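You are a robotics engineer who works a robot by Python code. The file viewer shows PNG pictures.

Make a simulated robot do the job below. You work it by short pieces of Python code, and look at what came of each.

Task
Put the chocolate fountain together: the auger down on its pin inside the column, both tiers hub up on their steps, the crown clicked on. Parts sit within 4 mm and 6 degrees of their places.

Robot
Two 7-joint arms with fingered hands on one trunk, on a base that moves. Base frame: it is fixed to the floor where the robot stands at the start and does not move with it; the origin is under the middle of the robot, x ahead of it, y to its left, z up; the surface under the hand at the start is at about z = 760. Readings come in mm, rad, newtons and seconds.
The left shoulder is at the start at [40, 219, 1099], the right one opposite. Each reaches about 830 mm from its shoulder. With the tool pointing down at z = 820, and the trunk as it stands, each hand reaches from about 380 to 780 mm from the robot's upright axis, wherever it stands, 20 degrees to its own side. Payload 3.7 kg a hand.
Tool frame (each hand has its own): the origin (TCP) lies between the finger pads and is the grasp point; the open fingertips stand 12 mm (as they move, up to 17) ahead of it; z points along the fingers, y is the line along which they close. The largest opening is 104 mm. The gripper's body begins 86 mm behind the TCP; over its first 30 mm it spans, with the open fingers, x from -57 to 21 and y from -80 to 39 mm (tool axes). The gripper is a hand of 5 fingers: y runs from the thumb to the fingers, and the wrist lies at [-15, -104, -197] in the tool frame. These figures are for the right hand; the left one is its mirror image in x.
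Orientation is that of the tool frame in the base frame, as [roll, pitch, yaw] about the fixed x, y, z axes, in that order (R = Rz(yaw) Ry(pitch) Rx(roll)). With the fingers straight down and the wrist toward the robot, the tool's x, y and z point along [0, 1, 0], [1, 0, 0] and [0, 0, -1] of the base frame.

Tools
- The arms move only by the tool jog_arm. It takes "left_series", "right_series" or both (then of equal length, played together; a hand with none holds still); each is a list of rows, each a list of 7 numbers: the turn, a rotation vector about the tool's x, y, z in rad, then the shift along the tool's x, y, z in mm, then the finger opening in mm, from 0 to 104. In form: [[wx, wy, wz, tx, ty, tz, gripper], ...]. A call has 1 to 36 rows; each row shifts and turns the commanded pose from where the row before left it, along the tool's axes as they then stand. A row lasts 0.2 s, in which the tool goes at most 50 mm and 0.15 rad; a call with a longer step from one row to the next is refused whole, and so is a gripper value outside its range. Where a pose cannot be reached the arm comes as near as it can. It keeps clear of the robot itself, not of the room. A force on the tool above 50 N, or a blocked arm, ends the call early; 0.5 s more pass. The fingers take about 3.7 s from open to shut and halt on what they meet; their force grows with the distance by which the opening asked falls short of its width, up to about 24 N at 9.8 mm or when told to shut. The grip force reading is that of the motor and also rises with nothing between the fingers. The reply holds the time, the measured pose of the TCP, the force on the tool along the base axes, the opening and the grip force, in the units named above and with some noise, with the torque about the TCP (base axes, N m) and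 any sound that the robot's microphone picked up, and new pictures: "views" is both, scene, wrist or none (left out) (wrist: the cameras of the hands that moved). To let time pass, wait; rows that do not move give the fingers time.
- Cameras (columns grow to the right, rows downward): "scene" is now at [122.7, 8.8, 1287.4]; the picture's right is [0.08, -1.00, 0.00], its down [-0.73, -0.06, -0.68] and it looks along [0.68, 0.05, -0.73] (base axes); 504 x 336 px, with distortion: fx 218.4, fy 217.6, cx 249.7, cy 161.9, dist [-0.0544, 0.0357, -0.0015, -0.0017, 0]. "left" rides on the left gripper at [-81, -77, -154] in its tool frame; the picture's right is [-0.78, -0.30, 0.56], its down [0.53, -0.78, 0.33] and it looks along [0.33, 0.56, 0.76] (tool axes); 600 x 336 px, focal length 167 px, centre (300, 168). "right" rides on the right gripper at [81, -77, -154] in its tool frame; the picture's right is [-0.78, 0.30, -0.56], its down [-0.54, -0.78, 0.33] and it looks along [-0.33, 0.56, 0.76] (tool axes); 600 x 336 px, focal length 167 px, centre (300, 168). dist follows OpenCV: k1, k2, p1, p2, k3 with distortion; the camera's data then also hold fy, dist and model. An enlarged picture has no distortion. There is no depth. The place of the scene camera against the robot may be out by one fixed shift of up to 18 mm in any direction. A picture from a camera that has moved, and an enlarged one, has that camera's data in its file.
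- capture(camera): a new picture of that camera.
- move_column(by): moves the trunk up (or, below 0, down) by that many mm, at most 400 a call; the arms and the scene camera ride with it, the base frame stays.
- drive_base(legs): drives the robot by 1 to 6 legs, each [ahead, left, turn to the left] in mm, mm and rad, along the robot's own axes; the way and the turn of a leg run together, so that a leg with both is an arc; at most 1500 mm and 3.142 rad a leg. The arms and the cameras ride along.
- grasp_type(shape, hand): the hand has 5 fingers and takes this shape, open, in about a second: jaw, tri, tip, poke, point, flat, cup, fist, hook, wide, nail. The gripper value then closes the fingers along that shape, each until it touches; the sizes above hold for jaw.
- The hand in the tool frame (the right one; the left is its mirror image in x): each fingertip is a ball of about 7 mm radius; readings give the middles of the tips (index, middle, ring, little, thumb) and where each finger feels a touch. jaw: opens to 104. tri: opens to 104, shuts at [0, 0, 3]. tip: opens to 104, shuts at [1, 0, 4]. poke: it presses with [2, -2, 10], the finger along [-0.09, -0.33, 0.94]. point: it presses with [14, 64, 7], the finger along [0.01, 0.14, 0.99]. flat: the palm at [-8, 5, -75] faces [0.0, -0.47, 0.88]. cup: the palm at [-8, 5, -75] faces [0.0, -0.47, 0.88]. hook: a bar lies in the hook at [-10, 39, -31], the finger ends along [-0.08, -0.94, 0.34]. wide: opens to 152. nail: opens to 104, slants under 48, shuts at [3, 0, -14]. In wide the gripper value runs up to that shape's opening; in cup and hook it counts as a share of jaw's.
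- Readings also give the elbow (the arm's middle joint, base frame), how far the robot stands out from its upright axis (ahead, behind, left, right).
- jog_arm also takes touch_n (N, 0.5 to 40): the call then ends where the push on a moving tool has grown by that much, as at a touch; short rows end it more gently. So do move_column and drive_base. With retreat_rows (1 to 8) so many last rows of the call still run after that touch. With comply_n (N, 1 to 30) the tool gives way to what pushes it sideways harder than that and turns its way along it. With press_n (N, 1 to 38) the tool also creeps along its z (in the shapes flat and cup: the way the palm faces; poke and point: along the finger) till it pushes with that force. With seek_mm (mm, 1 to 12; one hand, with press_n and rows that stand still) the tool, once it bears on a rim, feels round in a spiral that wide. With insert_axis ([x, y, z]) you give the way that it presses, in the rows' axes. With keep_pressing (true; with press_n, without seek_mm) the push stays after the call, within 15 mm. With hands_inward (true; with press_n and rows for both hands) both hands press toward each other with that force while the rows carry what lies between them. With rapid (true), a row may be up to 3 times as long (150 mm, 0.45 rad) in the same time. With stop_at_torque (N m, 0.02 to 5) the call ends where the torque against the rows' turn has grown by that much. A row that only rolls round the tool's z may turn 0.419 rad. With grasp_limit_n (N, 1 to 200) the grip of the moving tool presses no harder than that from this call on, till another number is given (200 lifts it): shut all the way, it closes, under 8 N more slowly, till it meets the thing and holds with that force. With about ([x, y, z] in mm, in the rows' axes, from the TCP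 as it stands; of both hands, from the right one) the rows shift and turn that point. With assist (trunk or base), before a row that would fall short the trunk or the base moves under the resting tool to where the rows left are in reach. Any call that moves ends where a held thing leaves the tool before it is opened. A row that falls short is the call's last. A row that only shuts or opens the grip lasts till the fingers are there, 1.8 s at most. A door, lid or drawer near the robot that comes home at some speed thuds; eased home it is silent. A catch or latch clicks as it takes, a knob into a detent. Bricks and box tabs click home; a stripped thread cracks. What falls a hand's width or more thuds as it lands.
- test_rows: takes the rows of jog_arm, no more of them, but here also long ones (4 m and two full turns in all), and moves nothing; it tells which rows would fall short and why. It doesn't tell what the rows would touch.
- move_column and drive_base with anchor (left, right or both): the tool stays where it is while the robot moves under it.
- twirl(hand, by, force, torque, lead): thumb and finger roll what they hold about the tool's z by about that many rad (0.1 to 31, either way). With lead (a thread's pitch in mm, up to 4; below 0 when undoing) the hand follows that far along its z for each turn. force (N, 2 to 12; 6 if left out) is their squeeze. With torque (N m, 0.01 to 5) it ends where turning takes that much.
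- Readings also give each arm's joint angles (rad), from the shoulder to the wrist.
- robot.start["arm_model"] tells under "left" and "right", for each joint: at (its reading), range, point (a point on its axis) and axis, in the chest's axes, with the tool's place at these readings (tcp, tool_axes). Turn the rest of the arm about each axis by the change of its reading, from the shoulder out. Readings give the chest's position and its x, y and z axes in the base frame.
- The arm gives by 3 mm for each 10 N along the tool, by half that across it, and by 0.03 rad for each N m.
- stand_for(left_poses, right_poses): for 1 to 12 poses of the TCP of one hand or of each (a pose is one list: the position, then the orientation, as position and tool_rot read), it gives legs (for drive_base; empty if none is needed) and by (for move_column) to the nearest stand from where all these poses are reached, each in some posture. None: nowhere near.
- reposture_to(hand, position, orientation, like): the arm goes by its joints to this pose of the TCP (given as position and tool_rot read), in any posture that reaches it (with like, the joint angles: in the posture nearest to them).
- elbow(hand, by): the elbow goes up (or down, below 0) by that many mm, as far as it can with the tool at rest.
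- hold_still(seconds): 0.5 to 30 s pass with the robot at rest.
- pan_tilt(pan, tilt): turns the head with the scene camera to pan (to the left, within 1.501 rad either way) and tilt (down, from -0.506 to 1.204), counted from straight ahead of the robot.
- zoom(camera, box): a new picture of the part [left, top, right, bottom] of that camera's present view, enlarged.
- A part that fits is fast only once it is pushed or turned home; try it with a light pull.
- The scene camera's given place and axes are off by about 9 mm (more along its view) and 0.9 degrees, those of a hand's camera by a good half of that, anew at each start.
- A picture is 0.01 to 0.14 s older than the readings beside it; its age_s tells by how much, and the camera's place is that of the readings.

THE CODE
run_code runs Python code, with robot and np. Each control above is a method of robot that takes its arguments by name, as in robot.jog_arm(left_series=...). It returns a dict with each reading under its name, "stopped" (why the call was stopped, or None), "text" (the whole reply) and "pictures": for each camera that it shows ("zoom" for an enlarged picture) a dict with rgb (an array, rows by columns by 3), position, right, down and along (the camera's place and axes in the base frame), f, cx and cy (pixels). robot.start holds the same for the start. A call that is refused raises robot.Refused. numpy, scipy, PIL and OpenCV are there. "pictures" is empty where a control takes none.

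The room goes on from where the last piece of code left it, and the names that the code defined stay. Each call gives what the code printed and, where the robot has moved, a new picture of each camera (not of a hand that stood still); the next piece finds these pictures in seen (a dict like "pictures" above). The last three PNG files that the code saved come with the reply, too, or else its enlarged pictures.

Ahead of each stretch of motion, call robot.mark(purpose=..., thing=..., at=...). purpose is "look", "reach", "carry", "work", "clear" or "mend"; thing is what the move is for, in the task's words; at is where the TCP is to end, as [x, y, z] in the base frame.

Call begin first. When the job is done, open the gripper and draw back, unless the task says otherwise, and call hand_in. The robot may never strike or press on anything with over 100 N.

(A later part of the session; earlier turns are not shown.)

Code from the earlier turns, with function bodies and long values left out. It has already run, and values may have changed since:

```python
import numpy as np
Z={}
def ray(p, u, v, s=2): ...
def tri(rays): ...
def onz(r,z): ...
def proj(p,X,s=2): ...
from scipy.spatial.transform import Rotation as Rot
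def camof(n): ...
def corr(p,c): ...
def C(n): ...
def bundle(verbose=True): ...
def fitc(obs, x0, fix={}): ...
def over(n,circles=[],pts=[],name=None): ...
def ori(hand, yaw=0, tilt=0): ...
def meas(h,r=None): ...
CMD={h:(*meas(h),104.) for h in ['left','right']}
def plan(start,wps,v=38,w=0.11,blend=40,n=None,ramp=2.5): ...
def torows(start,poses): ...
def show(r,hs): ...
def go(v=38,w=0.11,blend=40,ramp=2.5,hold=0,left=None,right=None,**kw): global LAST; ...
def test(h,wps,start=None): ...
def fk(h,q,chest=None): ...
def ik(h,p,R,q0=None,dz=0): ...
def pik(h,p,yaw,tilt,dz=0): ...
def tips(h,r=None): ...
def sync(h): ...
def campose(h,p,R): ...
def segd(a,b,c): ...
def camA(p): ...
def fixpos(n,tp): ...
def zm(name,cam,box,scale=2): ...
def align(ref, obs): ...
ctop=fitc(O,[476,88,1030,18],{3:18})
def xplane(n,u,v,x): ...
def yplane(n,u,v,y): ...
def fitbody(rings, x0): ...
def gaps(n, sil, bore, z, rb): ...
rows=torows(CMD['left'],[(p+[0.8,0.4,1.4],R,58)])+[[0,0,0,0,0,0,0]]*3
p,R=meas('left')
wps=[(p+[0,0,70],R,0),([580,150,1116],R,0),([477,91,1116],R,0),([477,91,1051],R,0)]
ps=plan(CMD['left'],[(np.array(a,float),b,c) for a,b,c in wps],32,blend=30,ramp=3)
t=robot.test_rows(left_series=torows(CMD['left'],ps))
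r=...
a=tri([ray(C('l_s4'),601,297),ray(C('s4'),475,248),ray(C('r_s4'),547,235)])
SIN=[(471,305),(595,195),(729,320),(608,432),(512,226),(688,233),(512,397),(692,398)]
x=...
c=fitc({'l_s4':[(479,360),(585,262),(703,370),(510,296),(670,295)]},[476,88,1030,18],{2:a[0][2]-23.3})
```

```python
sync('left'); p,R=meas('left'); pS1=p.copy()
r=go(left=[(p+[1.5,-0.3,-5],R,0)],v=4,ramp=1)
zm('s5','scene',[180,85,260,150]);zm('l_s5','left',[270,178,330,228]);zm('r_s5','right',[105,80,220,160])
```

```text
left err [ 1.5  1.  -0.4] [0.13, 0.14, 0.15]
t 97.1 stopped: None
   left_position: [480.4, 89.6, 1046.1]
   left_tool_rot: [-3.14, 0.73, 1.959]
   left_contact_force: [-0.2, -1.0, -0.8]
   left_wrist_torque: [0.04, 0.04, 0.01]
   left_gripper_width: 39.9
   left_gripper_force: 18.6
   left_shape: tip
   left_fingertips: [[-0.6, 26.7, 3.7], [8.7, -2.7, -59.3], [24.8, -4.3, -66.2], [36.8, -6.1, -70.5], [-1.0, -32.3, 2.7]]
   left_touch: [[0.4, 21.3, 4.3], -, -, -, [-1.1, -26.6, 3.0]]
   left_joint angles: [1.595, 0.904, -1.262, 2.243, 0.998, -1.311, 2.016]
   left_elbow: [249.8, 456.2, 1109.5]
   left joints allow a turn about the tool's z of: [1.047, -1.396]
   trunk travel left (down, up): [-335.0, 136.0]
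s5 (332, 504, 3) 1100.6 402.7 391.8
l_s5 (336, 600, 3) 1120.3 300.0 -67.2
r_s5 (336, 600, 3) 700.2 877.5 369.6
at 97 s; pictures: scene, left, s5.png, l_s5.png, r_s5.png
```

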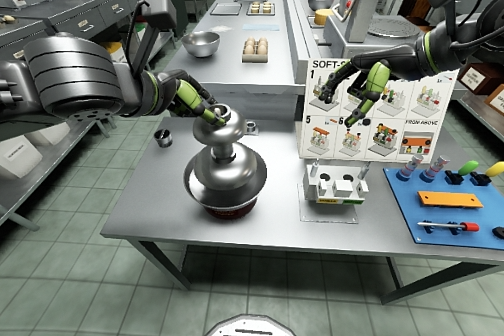

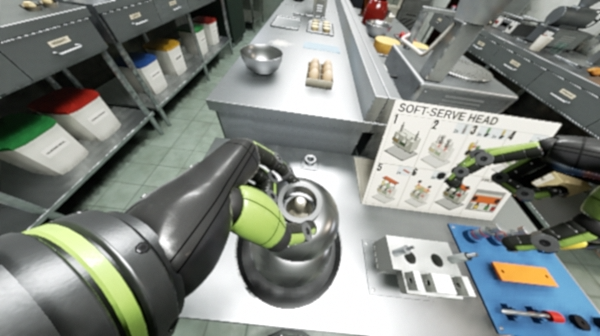

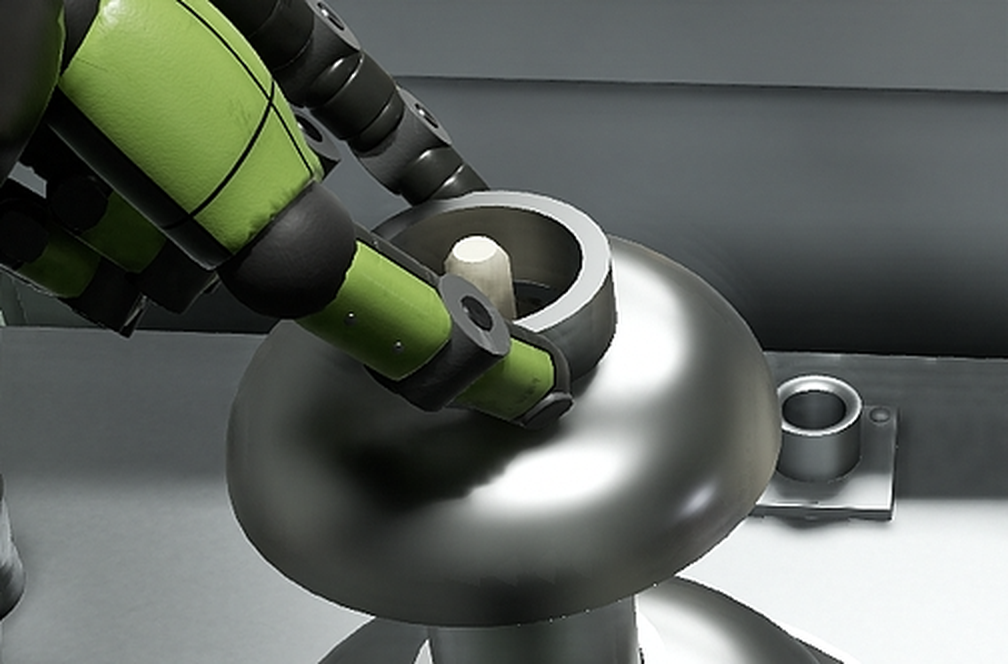

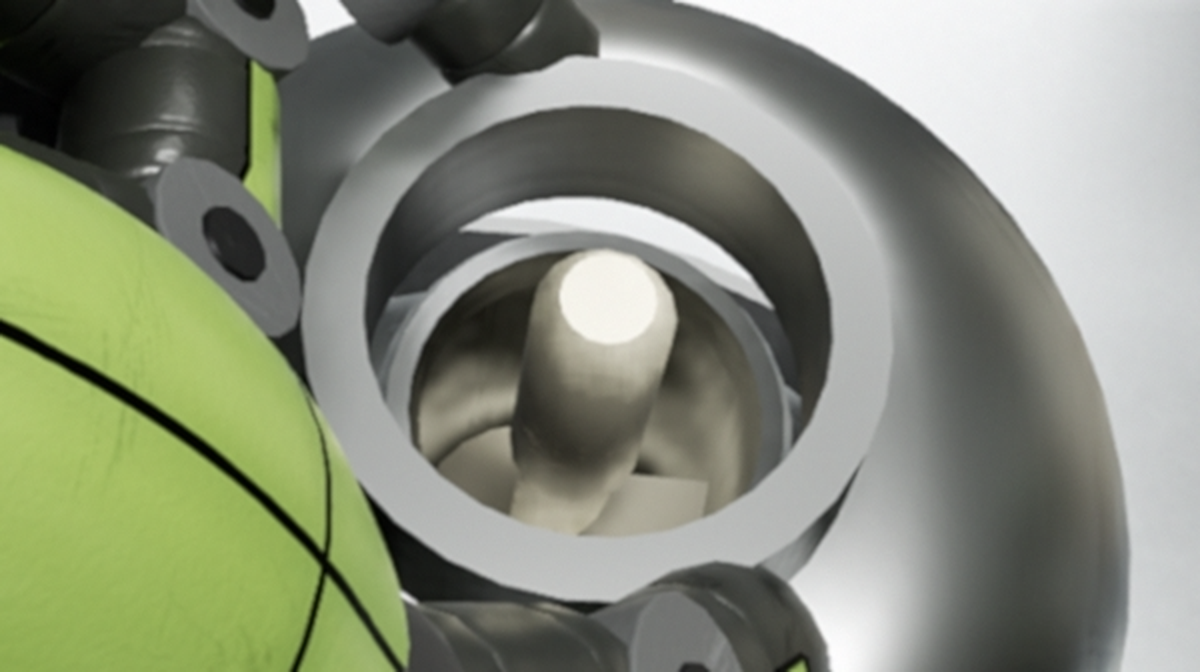

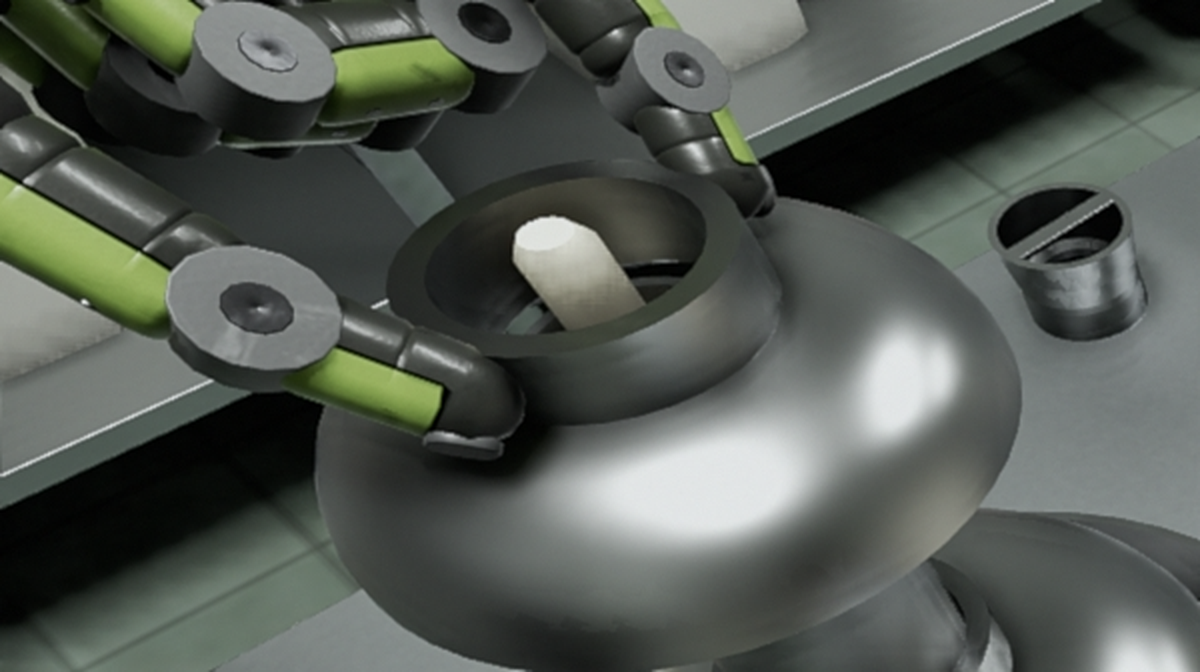

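```python
z0=ctop[0][2]-0.3
c=fitc({'l_s5':[(385,395),(585,231),(792,415),(440,283),(730,293),(500,245)]},[476,88,1030,18],{2:z0});print('col',c)
h=fitc({'l_s5':[(575,196),(460,228),(710,237),(775,310),(390,297)]},[476,88,1030,18],{2:z0+2.1,3:19.3});print('hub',h,c[0]-h[0])
d=(c[0]-h[0])[:2]*0.6
sync('left'); p,R=meas('left')
st=CMD['left']; a=(p+[d[0],d[1],-0.5],R,0)
rows=torows(st,[a]+plan(a,[(a[0]+[0,0,-57],R,0)],v=4.5,ramp=2.5))
r=robot.jog_arm(left_series=rows,touch_n=4); LAST=r; sync('left'); show(r,['left'])
zm('s6','scene',[175,100,275,185]);zm('l_s6','left',[245,140,355,250]);zm('r_s6','right',[120,95,250,195])
```

```text
col (array([ 476.2,   86.3, 1030.1,   18.2]), 0.09)
hub (array([ 477.5,   86.9, 1032.2,   19.3]), 0.09) [-1.4 -0.6 -2.1 -1.1]
t 101.0 stopped: stopped in row 17 (left hand): the force on the tool changed by as much as was asked; the commanded pose now lies on the row's line, as far along as the tool got
   left_position: [478.2, 89.0, 994.4]
   left_tool_rot: [3.138, 0.731, 1.953]
   left_contact_force: [-0.6, 0.5, 1.0]
   left_wrist_torque: [0.0, -0.05, 0.02]
   left_gripper_width: 39.9
   left_gripper_force: 17.9
   left_shape: tip
   left_fingertips: [[-0.6, 26.7, 3.7], [8.7, -2.7, -59.3], [24.8, -4.3, -66.2], [36.8, -6.1, -70.5], [-1.0, -32.3, 2.7]]
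   left_touch: [[-1.3, 22.8, 3.3], -, -, -, [-1.0, -26.6, 3.2]]
   left_joint angles: [1.466, 0.922, -1.311, 2.286, 0.831, -1.257, 2.063]
   left_elbow: [245.5, 459.0, 1079.3]
   left joints allow a turn about the tool's z of: [1.047, -1.396]
   trunk travel left (down, up): [-334.0, 137.0]
   stopped in row 17 (left hand): the force on the tool changed by as much as was asked; the commanded pose now lies on the row's line, as far along as the tool got
s6 (332, 504, 3) 843.5 347.9 241.5
l_s6 (336, 600, 3) 509.2 300.0 85.5
r_s6 (336, 600, 3) 560.1 686.4 245.3
at 101 s; pictures: scene, left, s6.png, l_s6.png, r_s6.png
```

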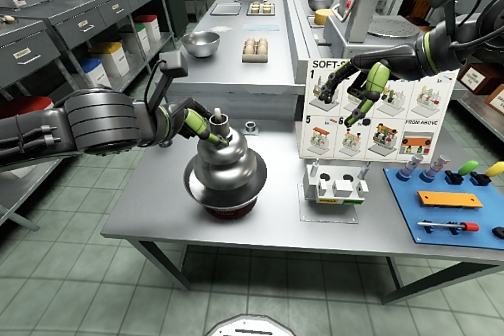

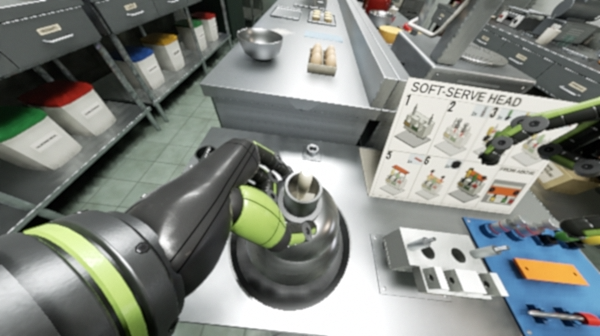

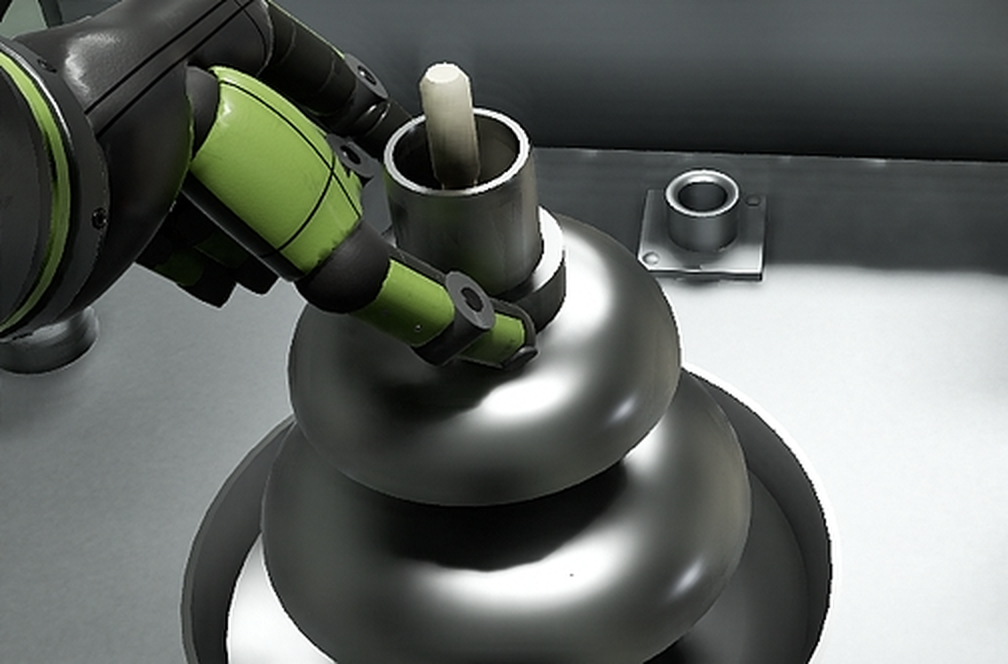

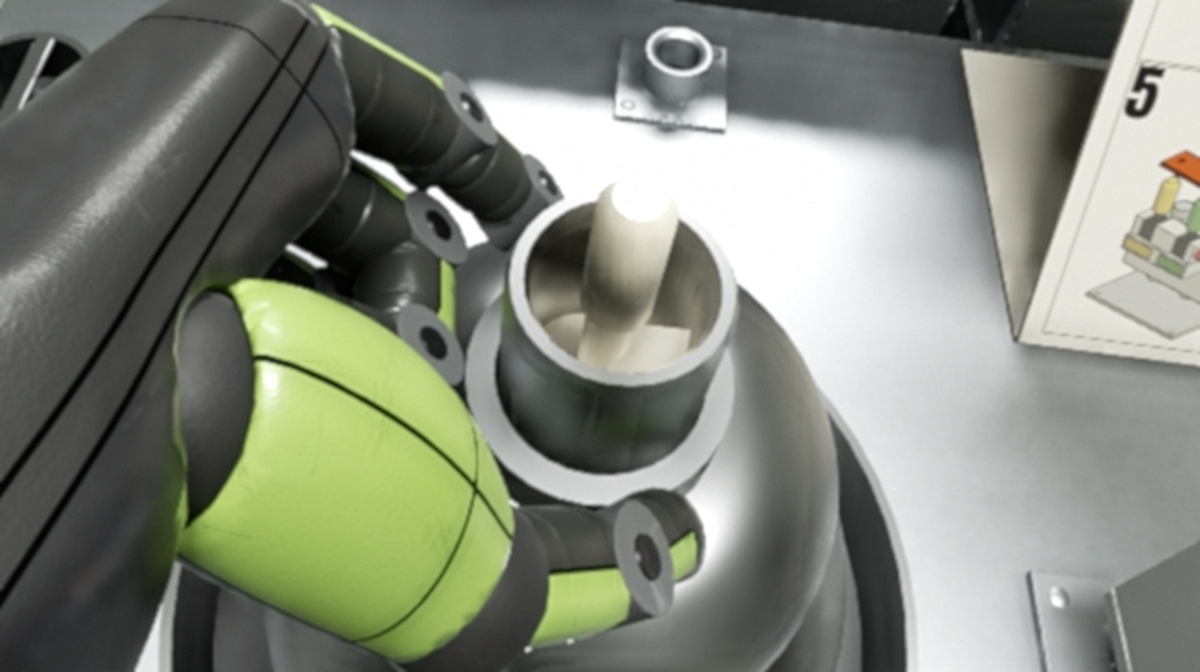

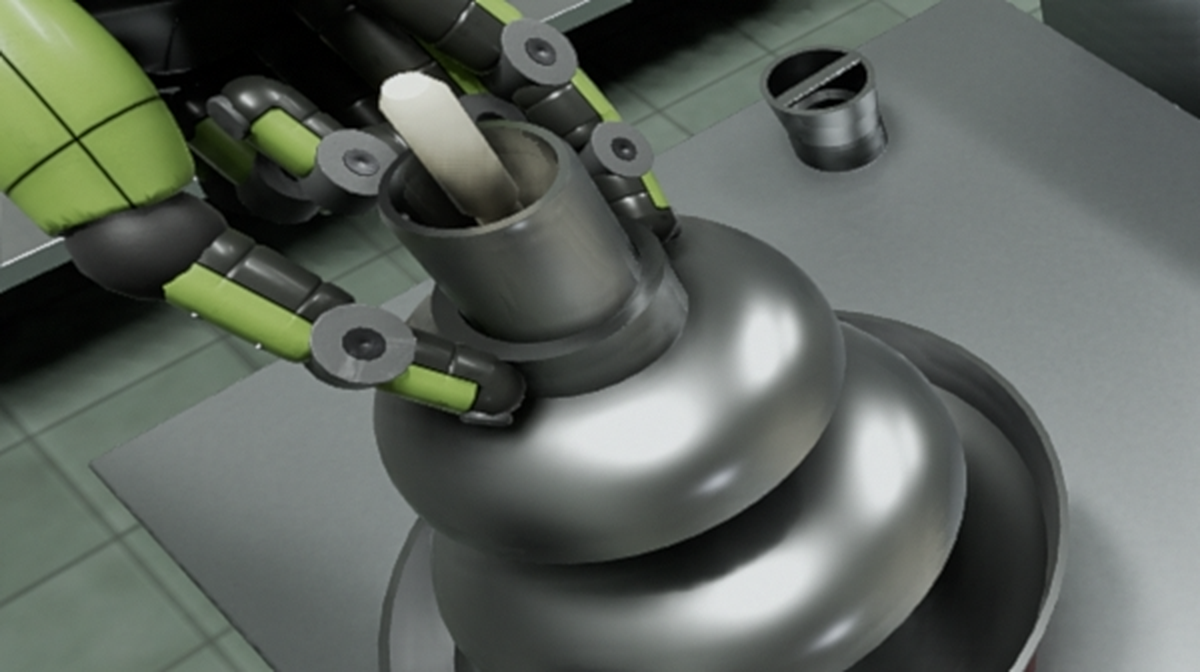

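```python
sync('left'); p,R=meas('left')
lean=Rot.from_euler('z',22,degrees=True).apply([0,1,0])
RC=ori('left',15,0)
crown=np.array([681.3,346.5,802.]); tcpC=crown+[0,0,-15+3.5]
w1=[(p+lean*62+[0,0,28],R,66),([545,270,1005],ori('left',18,22),80)]
w2=[(tcpC+[-10,-5,110],RC,84),(tcpC+[0,0,38],RC,76)]
t=test('left',w1+w2+[(tcpC,RC,70),(tcpC+[0,0,80],RC,0),([560,190,1115],RC,0),([476,88,1115],RC,0),([476,88,1045],RC,0)])
if 'every row is in reach' in t['text']:
    robot.mark(purpose='clear',thing='small tier',at=[545,270,1005])
    st=(p,R,60); rows=[[0,0,0,0,0,0,60]]+torows(st,plan(st,[(np.array(a,float),b,c) for a,b,c in w1],v=30,ramp=2.5,blend=30))
    r=robot.jog_arm(left_series=rows); LAST=r; show(r,['left'])
    robot.mark(purpose='reach',thing='crown',at=[float(x) for x in tcpC])
    r=robot.grasp_type(shape='tri',hand='left'); LAST=r; CMD['left']=(*meas('left'),104.)
    r=go(left=w2,blend=50,v=36)
    zm('k1','scene',[130,100,210,165]);zm('l_k1','left',[260,150,380,270]);zm('r_k1','right',[120,85,260,215])
    T=tips('left')
    for n in ['k1','l_k1','r_k1']: over(n,[[*crown,28.5],[*crown[:2],760.5,24]],T[[0,1,4]])
```

```text
every row is in reach
left fingertips at the last pose, as now bent (base frame): [[501.0, 94.0, 1040.0], [471.0, 97.0, 1103.0], [466.0, 112.0, 1110.0], [462.0, 123.0, 1115.0], [445.0, 79.0, 1042.0]]
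t 104.3 stopped: None
   left_position: [543.8, 269.8, 1002.6]
   left_tool_rot: [-3.135, 0.385, 1.887]
   left_contact_force: [-0.1, -0.7, -0.3]
   left_wrist_torque: [0.03, 0.02, -0.01]
   left_gripper_width: 82.2
   left_gripper_force: 0.0
   left_shape: tip
   left_fingertips: [[-0.3, 47.0, 4.2], [9.2, -3.2, -46.6], [24.6, -7.5, -54.3], [37.4, -7.9, -61.6], [-0.3, -48.4, 2.6]]
   left_joint angles: [1.56, 1.121, -1.279, 1.852, 1.239, -1.229, 1.201]
   left_elbow: [191.9, 495.2, 1103.9]
   left joints allow a turn about the tool's z of: [2.443, -2.443]
   trunk travel left (down, up): [-334.0, 137.0]
left err [ 1.8  1.9 -0.8] [0.16, -0.17, -0.09]
t 107.6 stopped: None
   left_position: [683.1, 348.4, 827.7]
   left_tool_rot: [3.138, -0.002, 1.831]
   left_contact_force: [0.5, 0.6, -0.1]
   left_wrist_torque: [0.0, 0.0, 0.0]
   left_gripper_width: 78.0
   left_gripper_force: 0.2
   left_shape: tri
   left_fingertips: [[-9.4, 45.0, 3.8], [9.4, 45.0, 3.5], [25.0, -6.7, -55.4], [37.4, -7.9, -61.6], [0.1, -46.4, 2.9]]
   left_joint angles: [1.389, 0.695, -1.463, 1.016, 1.04, -0.965, 0.724]
   left_elbow: [293.0, 407.9, 1052.0]
   left joints allow a turn about the tool's z of: [0.873, -1.047]
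   trunk travel left (down, up): [-334.0, 137.0]
k1 (332, 504, 3) 1096.3 655.5 315.1
l_k1 (336, 600, 3) 466.8 244.0 50.4
r_k1 (336, 600, 3) 430.9 584.3 214.5
at 108 s; pictures: scene, left, o_k1.png, o_l_k1.png, o_r_k1.png
```

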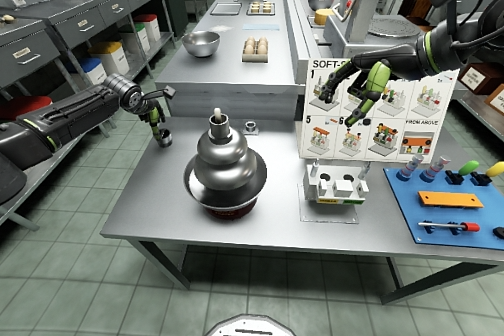

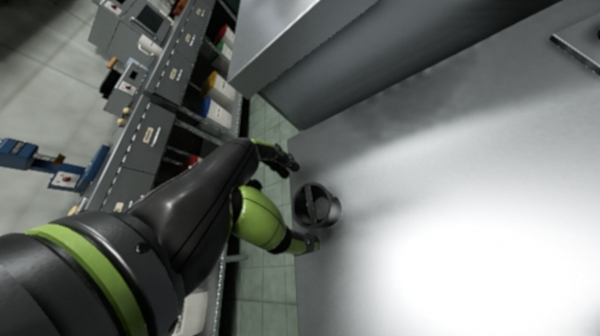

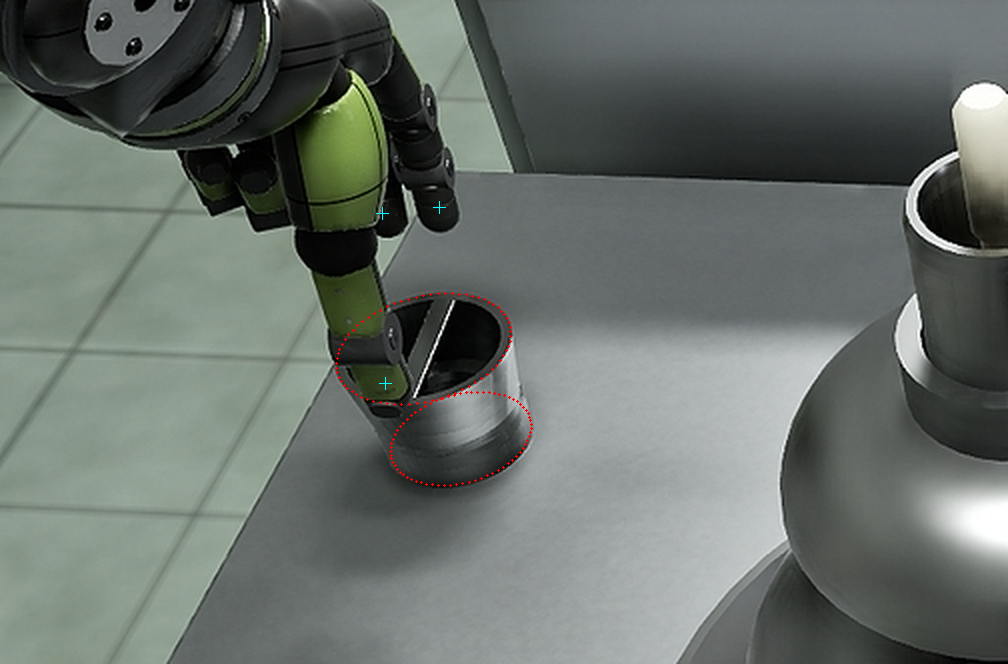

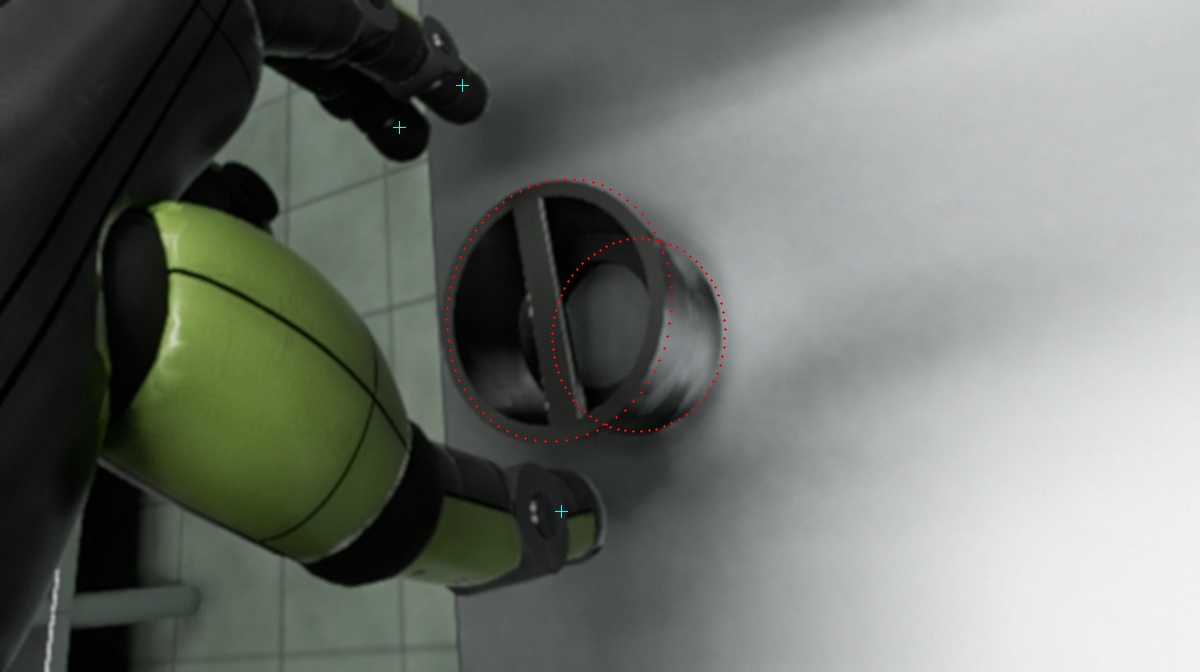

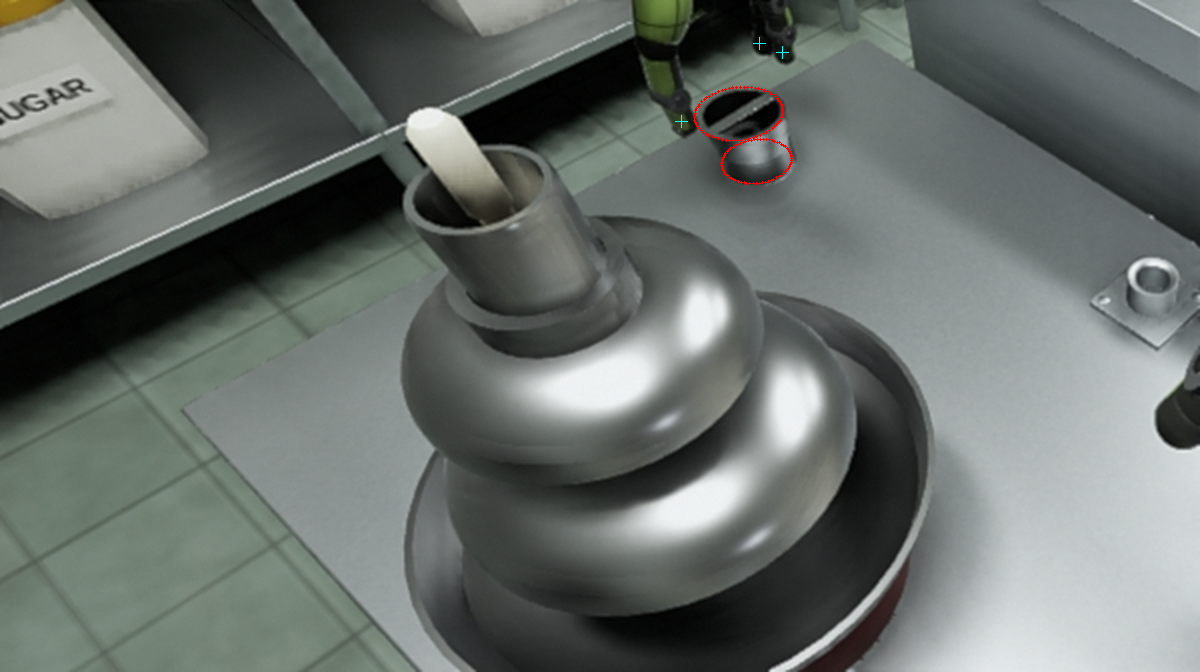

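```python
sync('left')
tcpC=np.array([681.4,346.9,791.5])
st=CMD['left']; rows=torows(st,plan(st,[(tcpC,RC,70)],v=14,ramp=2))
r=robot.jog_arm(left_series=rows); LAST=r; print(r['left_position'],r['left_contact_force'],r['stopped'])
r=robot.jog_arm(left_series=[[0,0,0,0,0,0,0]]*3,grasp_limit_n=200); LAST=r; CMD['left']=(*meas('left'),0); show(r,['left'])
zm('k2','scene',[140,110,195,155]);zm('l_k2','left',[255,160,350,255]);zm('r_k2','right',[195,85,250,128])
```

```text
[681.2, 345.5, 791.8] [0.5, 0.1, 0.3] None
t 111.1 stopped: None
   left_position: [681.3, 345.9, 791.4]
   left_tool_rot: [-3.142, 0.005, 1.833]
   left_contact_force: [-0.3, 0.9, -0.1]
   left_mean force: [0.12, 0.05, -0.15]
   left_wrist_torque: [0.02, 0.02, -0.02]
   left_gripper_width: 40.0
   left_gripper_force: 24.1
   left_shape: tri
   left_fingertips: [[-9.5, 28.7, 4.9], [8.6, 28.1, 3.6], [24.1, -7.5, -62.8], [35.9, -7.0, -68.2], [-0.8, -30.9, 3.6]]
   left_touch: [[-7.3, 24.0, 3.0], [9.1, 23.9, 3.2], -, -, [-1.2, -26.9, 2.6]]
   left_joint angles: [1.342, 0.679, -1.503, 0.984, 1.037, -0.885, 0.756]
   left_elbow: [292.8, 405.7, 1042.0]
   left joints allow a turn about the tool's z of: [0.873, -1.047]
   trunk travel left (down, up): [-334.0, 137.0]
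k2 (332, 504, 3) 1586.2 853.5 381.9
l_k2 (336, 600, 3) 589.6 291.2 28.3
r_k2 (336, 600, 3) 1302.7 905.6 648.6
at 111 s; pictures: scene, left, k2.png, l_k2.png, r_k2.png
```

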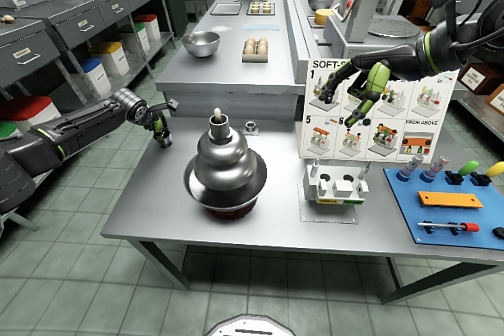

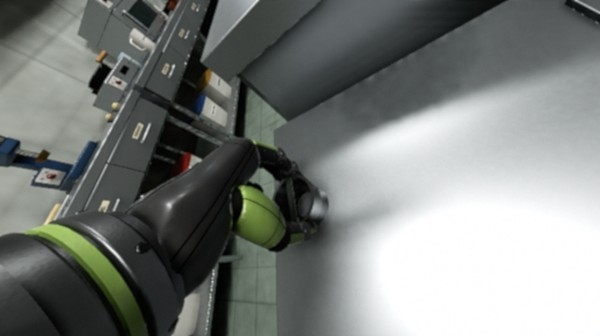

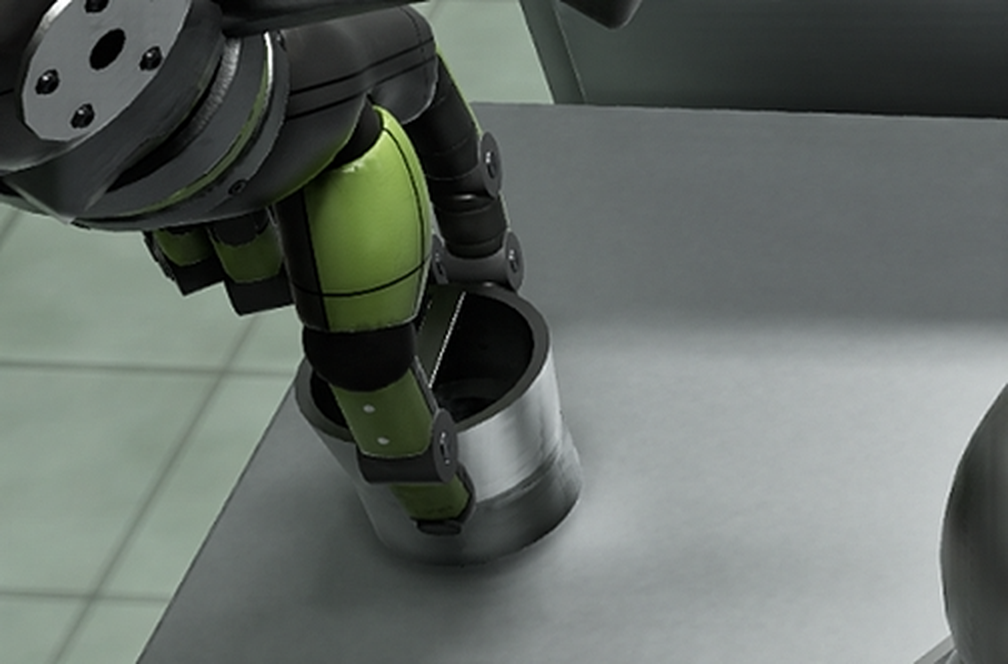

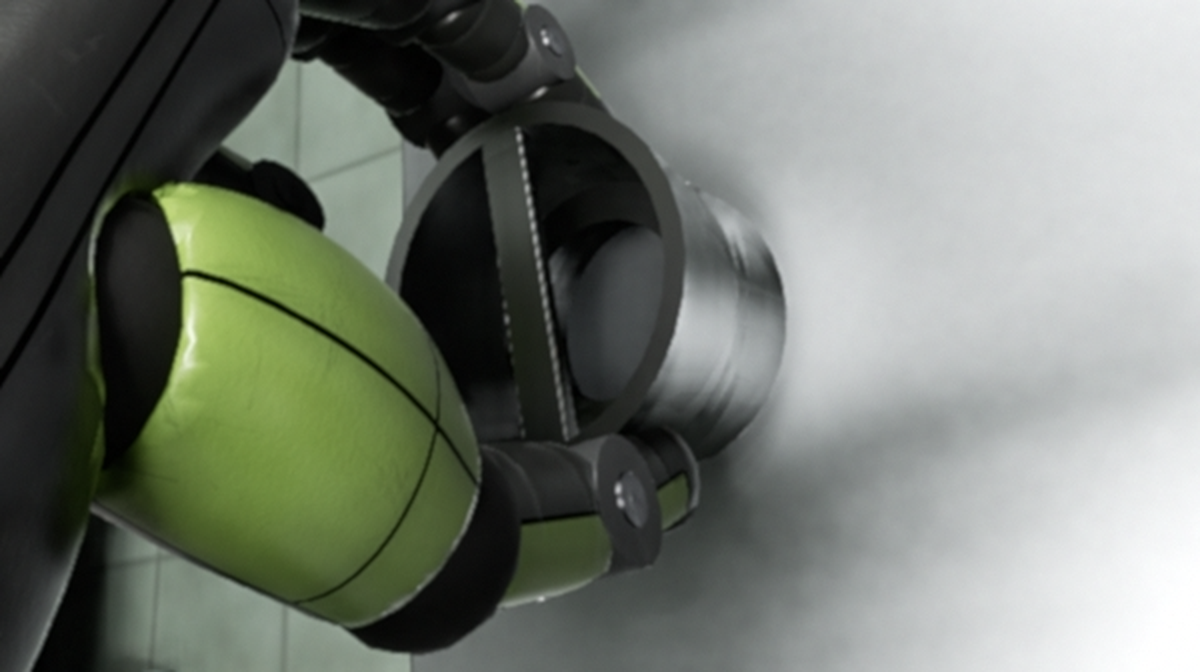

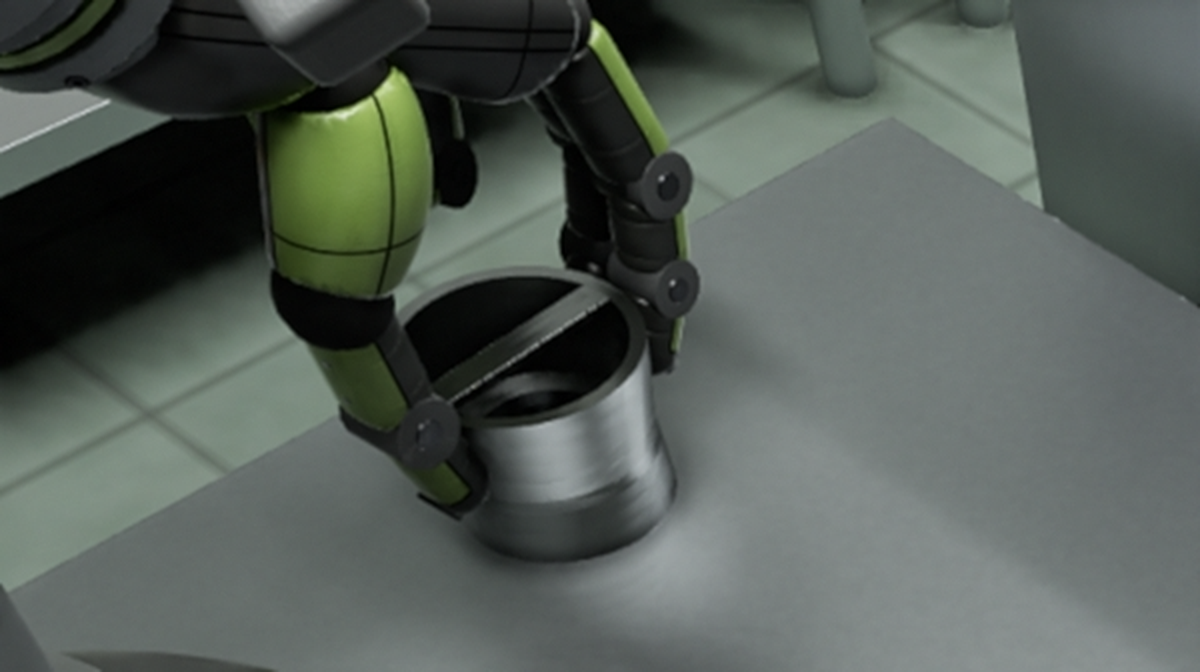

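```python
robot.mark(purpose='carry',thing='crown',at=[478,88,1047])
zm('k0','scene',[190,95,250,140]);zm('r_k0','right',[120,90,215,150])
sync('left'); p,R=meas('left'); pC0=p.copy(); R=RC
wps=[(p+[0,0,70],R,0),([550,180,1110],R,0),([478,88.5,1110],R,0),([478,88.5,1070],R,0)]
ps=plan(CMD['left'],[(np.array(a,float),b,c) for a,b,c in wps],34,blend=30,ramp=3)
t=robot.test_rows(left_series=torows(CMD['left'],ps));print(t['text'])
if 'every row is in reach' in t['text']:
    r=go(left=wps,v=34,ramp=3,blend=30)
    zm('k3','scene',[190,95,250,140]);zm('l_k3','left',[260,160,360,255]);zm('r_k3','right',[120,90,215,150])
```

```text
k0 (332, 504, 3) 1589.3 469.0 491.5
r_k0 (336, 600, 3) 933.6 1042.0 436.8
every row is in reach
left fingertips at the last pose, as now bent (base frame): [[507.0, 86.0, 1066.0], [503.0, 103.0, 1066.0], [465.0, 109.0, 1133.0], [462.0, 120.0, 1138.0], [448.0, 78.0, 1067.0]]
left err [ 0.9 -2.9 -0.4] [0.21, 0.33, 0.14]
t 115.6 stopped: None
   left_position: [478.9, 85.6, 1069.6]
   left_tool_rot: [-3.137, -0.005, 1.835]
   left_contact_force: [0.2, -0.2, 0.4]
   left_wrist_torque: [0.04, -0.01, 0.0]
   left_gripper_width: 40.0
   left_gripper_force: 23.7
   left_shape: tri
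   left_fingertips: [[-9.1, 26.5, 4.2], [8.6, 28.1, 3.6], [24.4, -4.0, -64.4], [37.4, -5.9, -71.3], [-0.3, -31.4, 3.0]]
   left_touch: [[-7.1, 23.0, 3.0], [7.9, 24.7, 3.2], -, -, [0.5, -26.9, 1.4]]
   left_joint angles: [1.974, 0.501, -1.478, 1.843, 1.339, -1.763, 1.534]
   left_elbow: [302.6, 354.7, 1213.1]
   left joints allow a turn about the tool's z of: [2.793, -1.92]
   trunk travel left (down, up): [-334.0, 137.0]
k3 (332, 504, 3) 1589.3 469.0 491.5
l_k3 (336, 600, 3) 589.6 264.6 28.3
r_k3 (336, 600, 3) 933.6 1042.0 436.8
at 116 s; pictures: scene, left, k3.png, l_k3.png, r_k3.png
```

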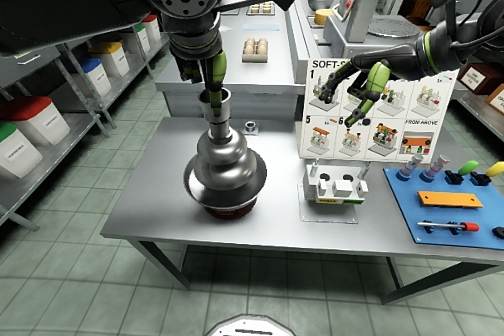

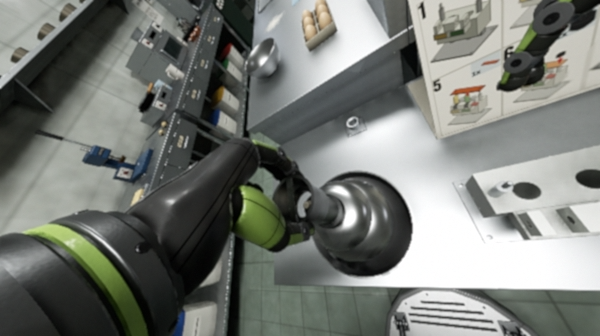

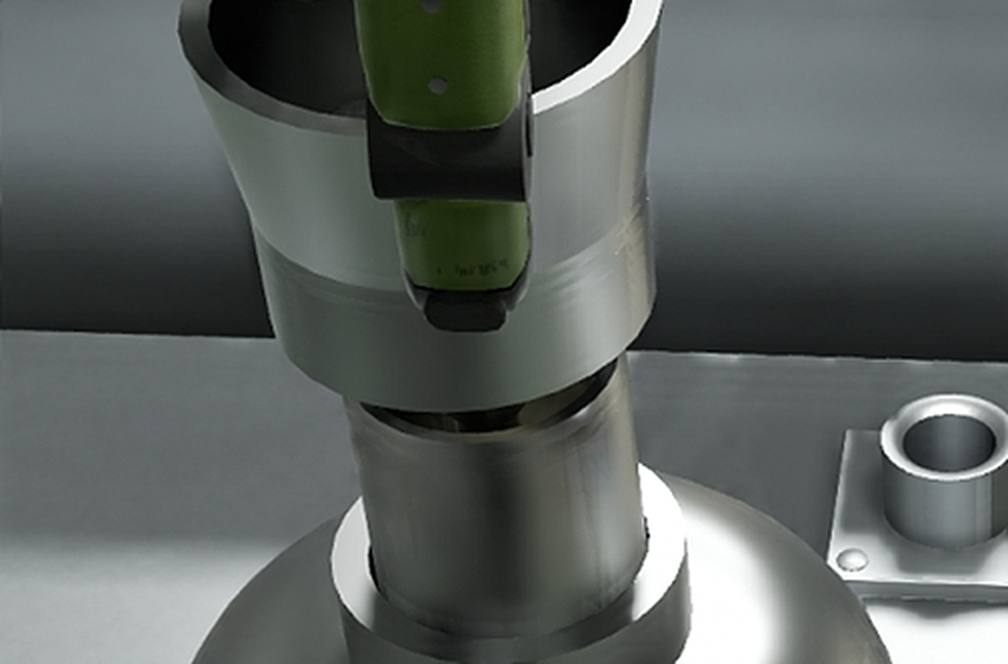

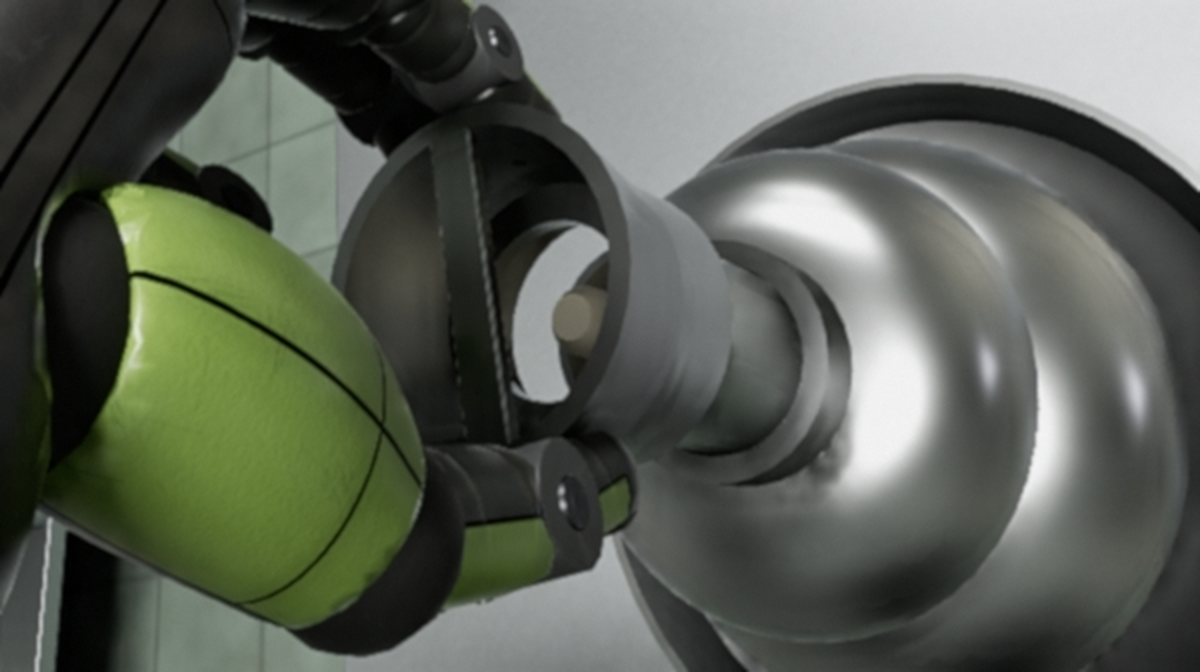

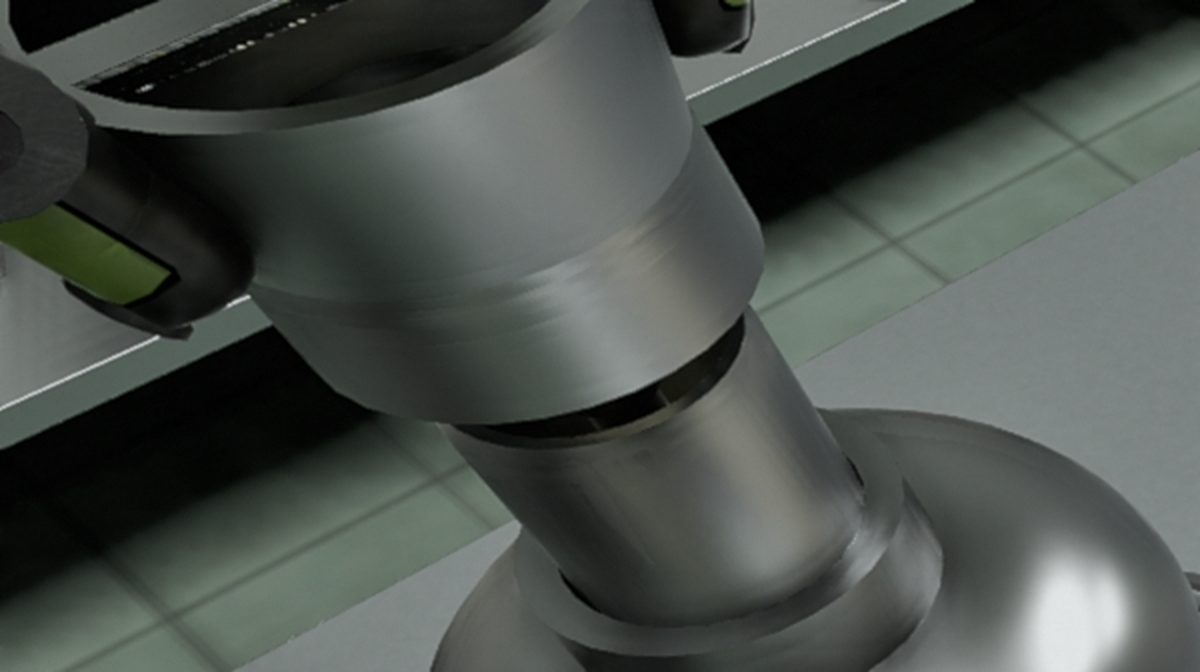

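```python
O={'k3':[(346,400),(385,429),(470,444),(560,425),(610,392),(624,360)],'r_k3':[(445,428),(555,451),(650,428),(725,378),(760,330)]}
align(ctop[0],O)
CB={'k3':[(278,342),(320,385),(380,406),(460,412),(540,398),(610,361),(645,325),(658,285)],'r_k3':[(338,394),(400,418),(480,425),(570,411),(660,380),(730,328),(765,255)]}
cb=fitc(CB,[476,88,1039,24]);print(cb,cb[0]-ctop[0])
ct=fitc({'k3':[(177,28),(215,92),(290,126),(350,135),(560,110),(630,62),(662,10)],'r_k3':[(130,130),(230,134),(340,122),(450,88),(540,42),(585,3)]},[476,88,1080,28]);print(ct,ct[0]-ctop[0])
over('k3',[ctop[0],cb[0],ct[0]]);over('r_k3',[ctop[0],cb[0],ct[0]]);over('r_k0',[ctop[0]])
```

```text
k3 shift [1.7 0.7 0. ] 0.54
r_k3 shift [0.3 0.9 0. ] 0.66
(array([ 475.4,   88.3, 1040.9,   24.9]), 0.25) [ 0.1  1.  10.5  6.9]
(array([ 475.5,   88.2, 1082.6,   28.9]), 0.27) [ 0.2  0.8 52.2 10.9]
at 116 s; pictures: o_k3.png, o_r_k3.png, o_r_k0.png
```

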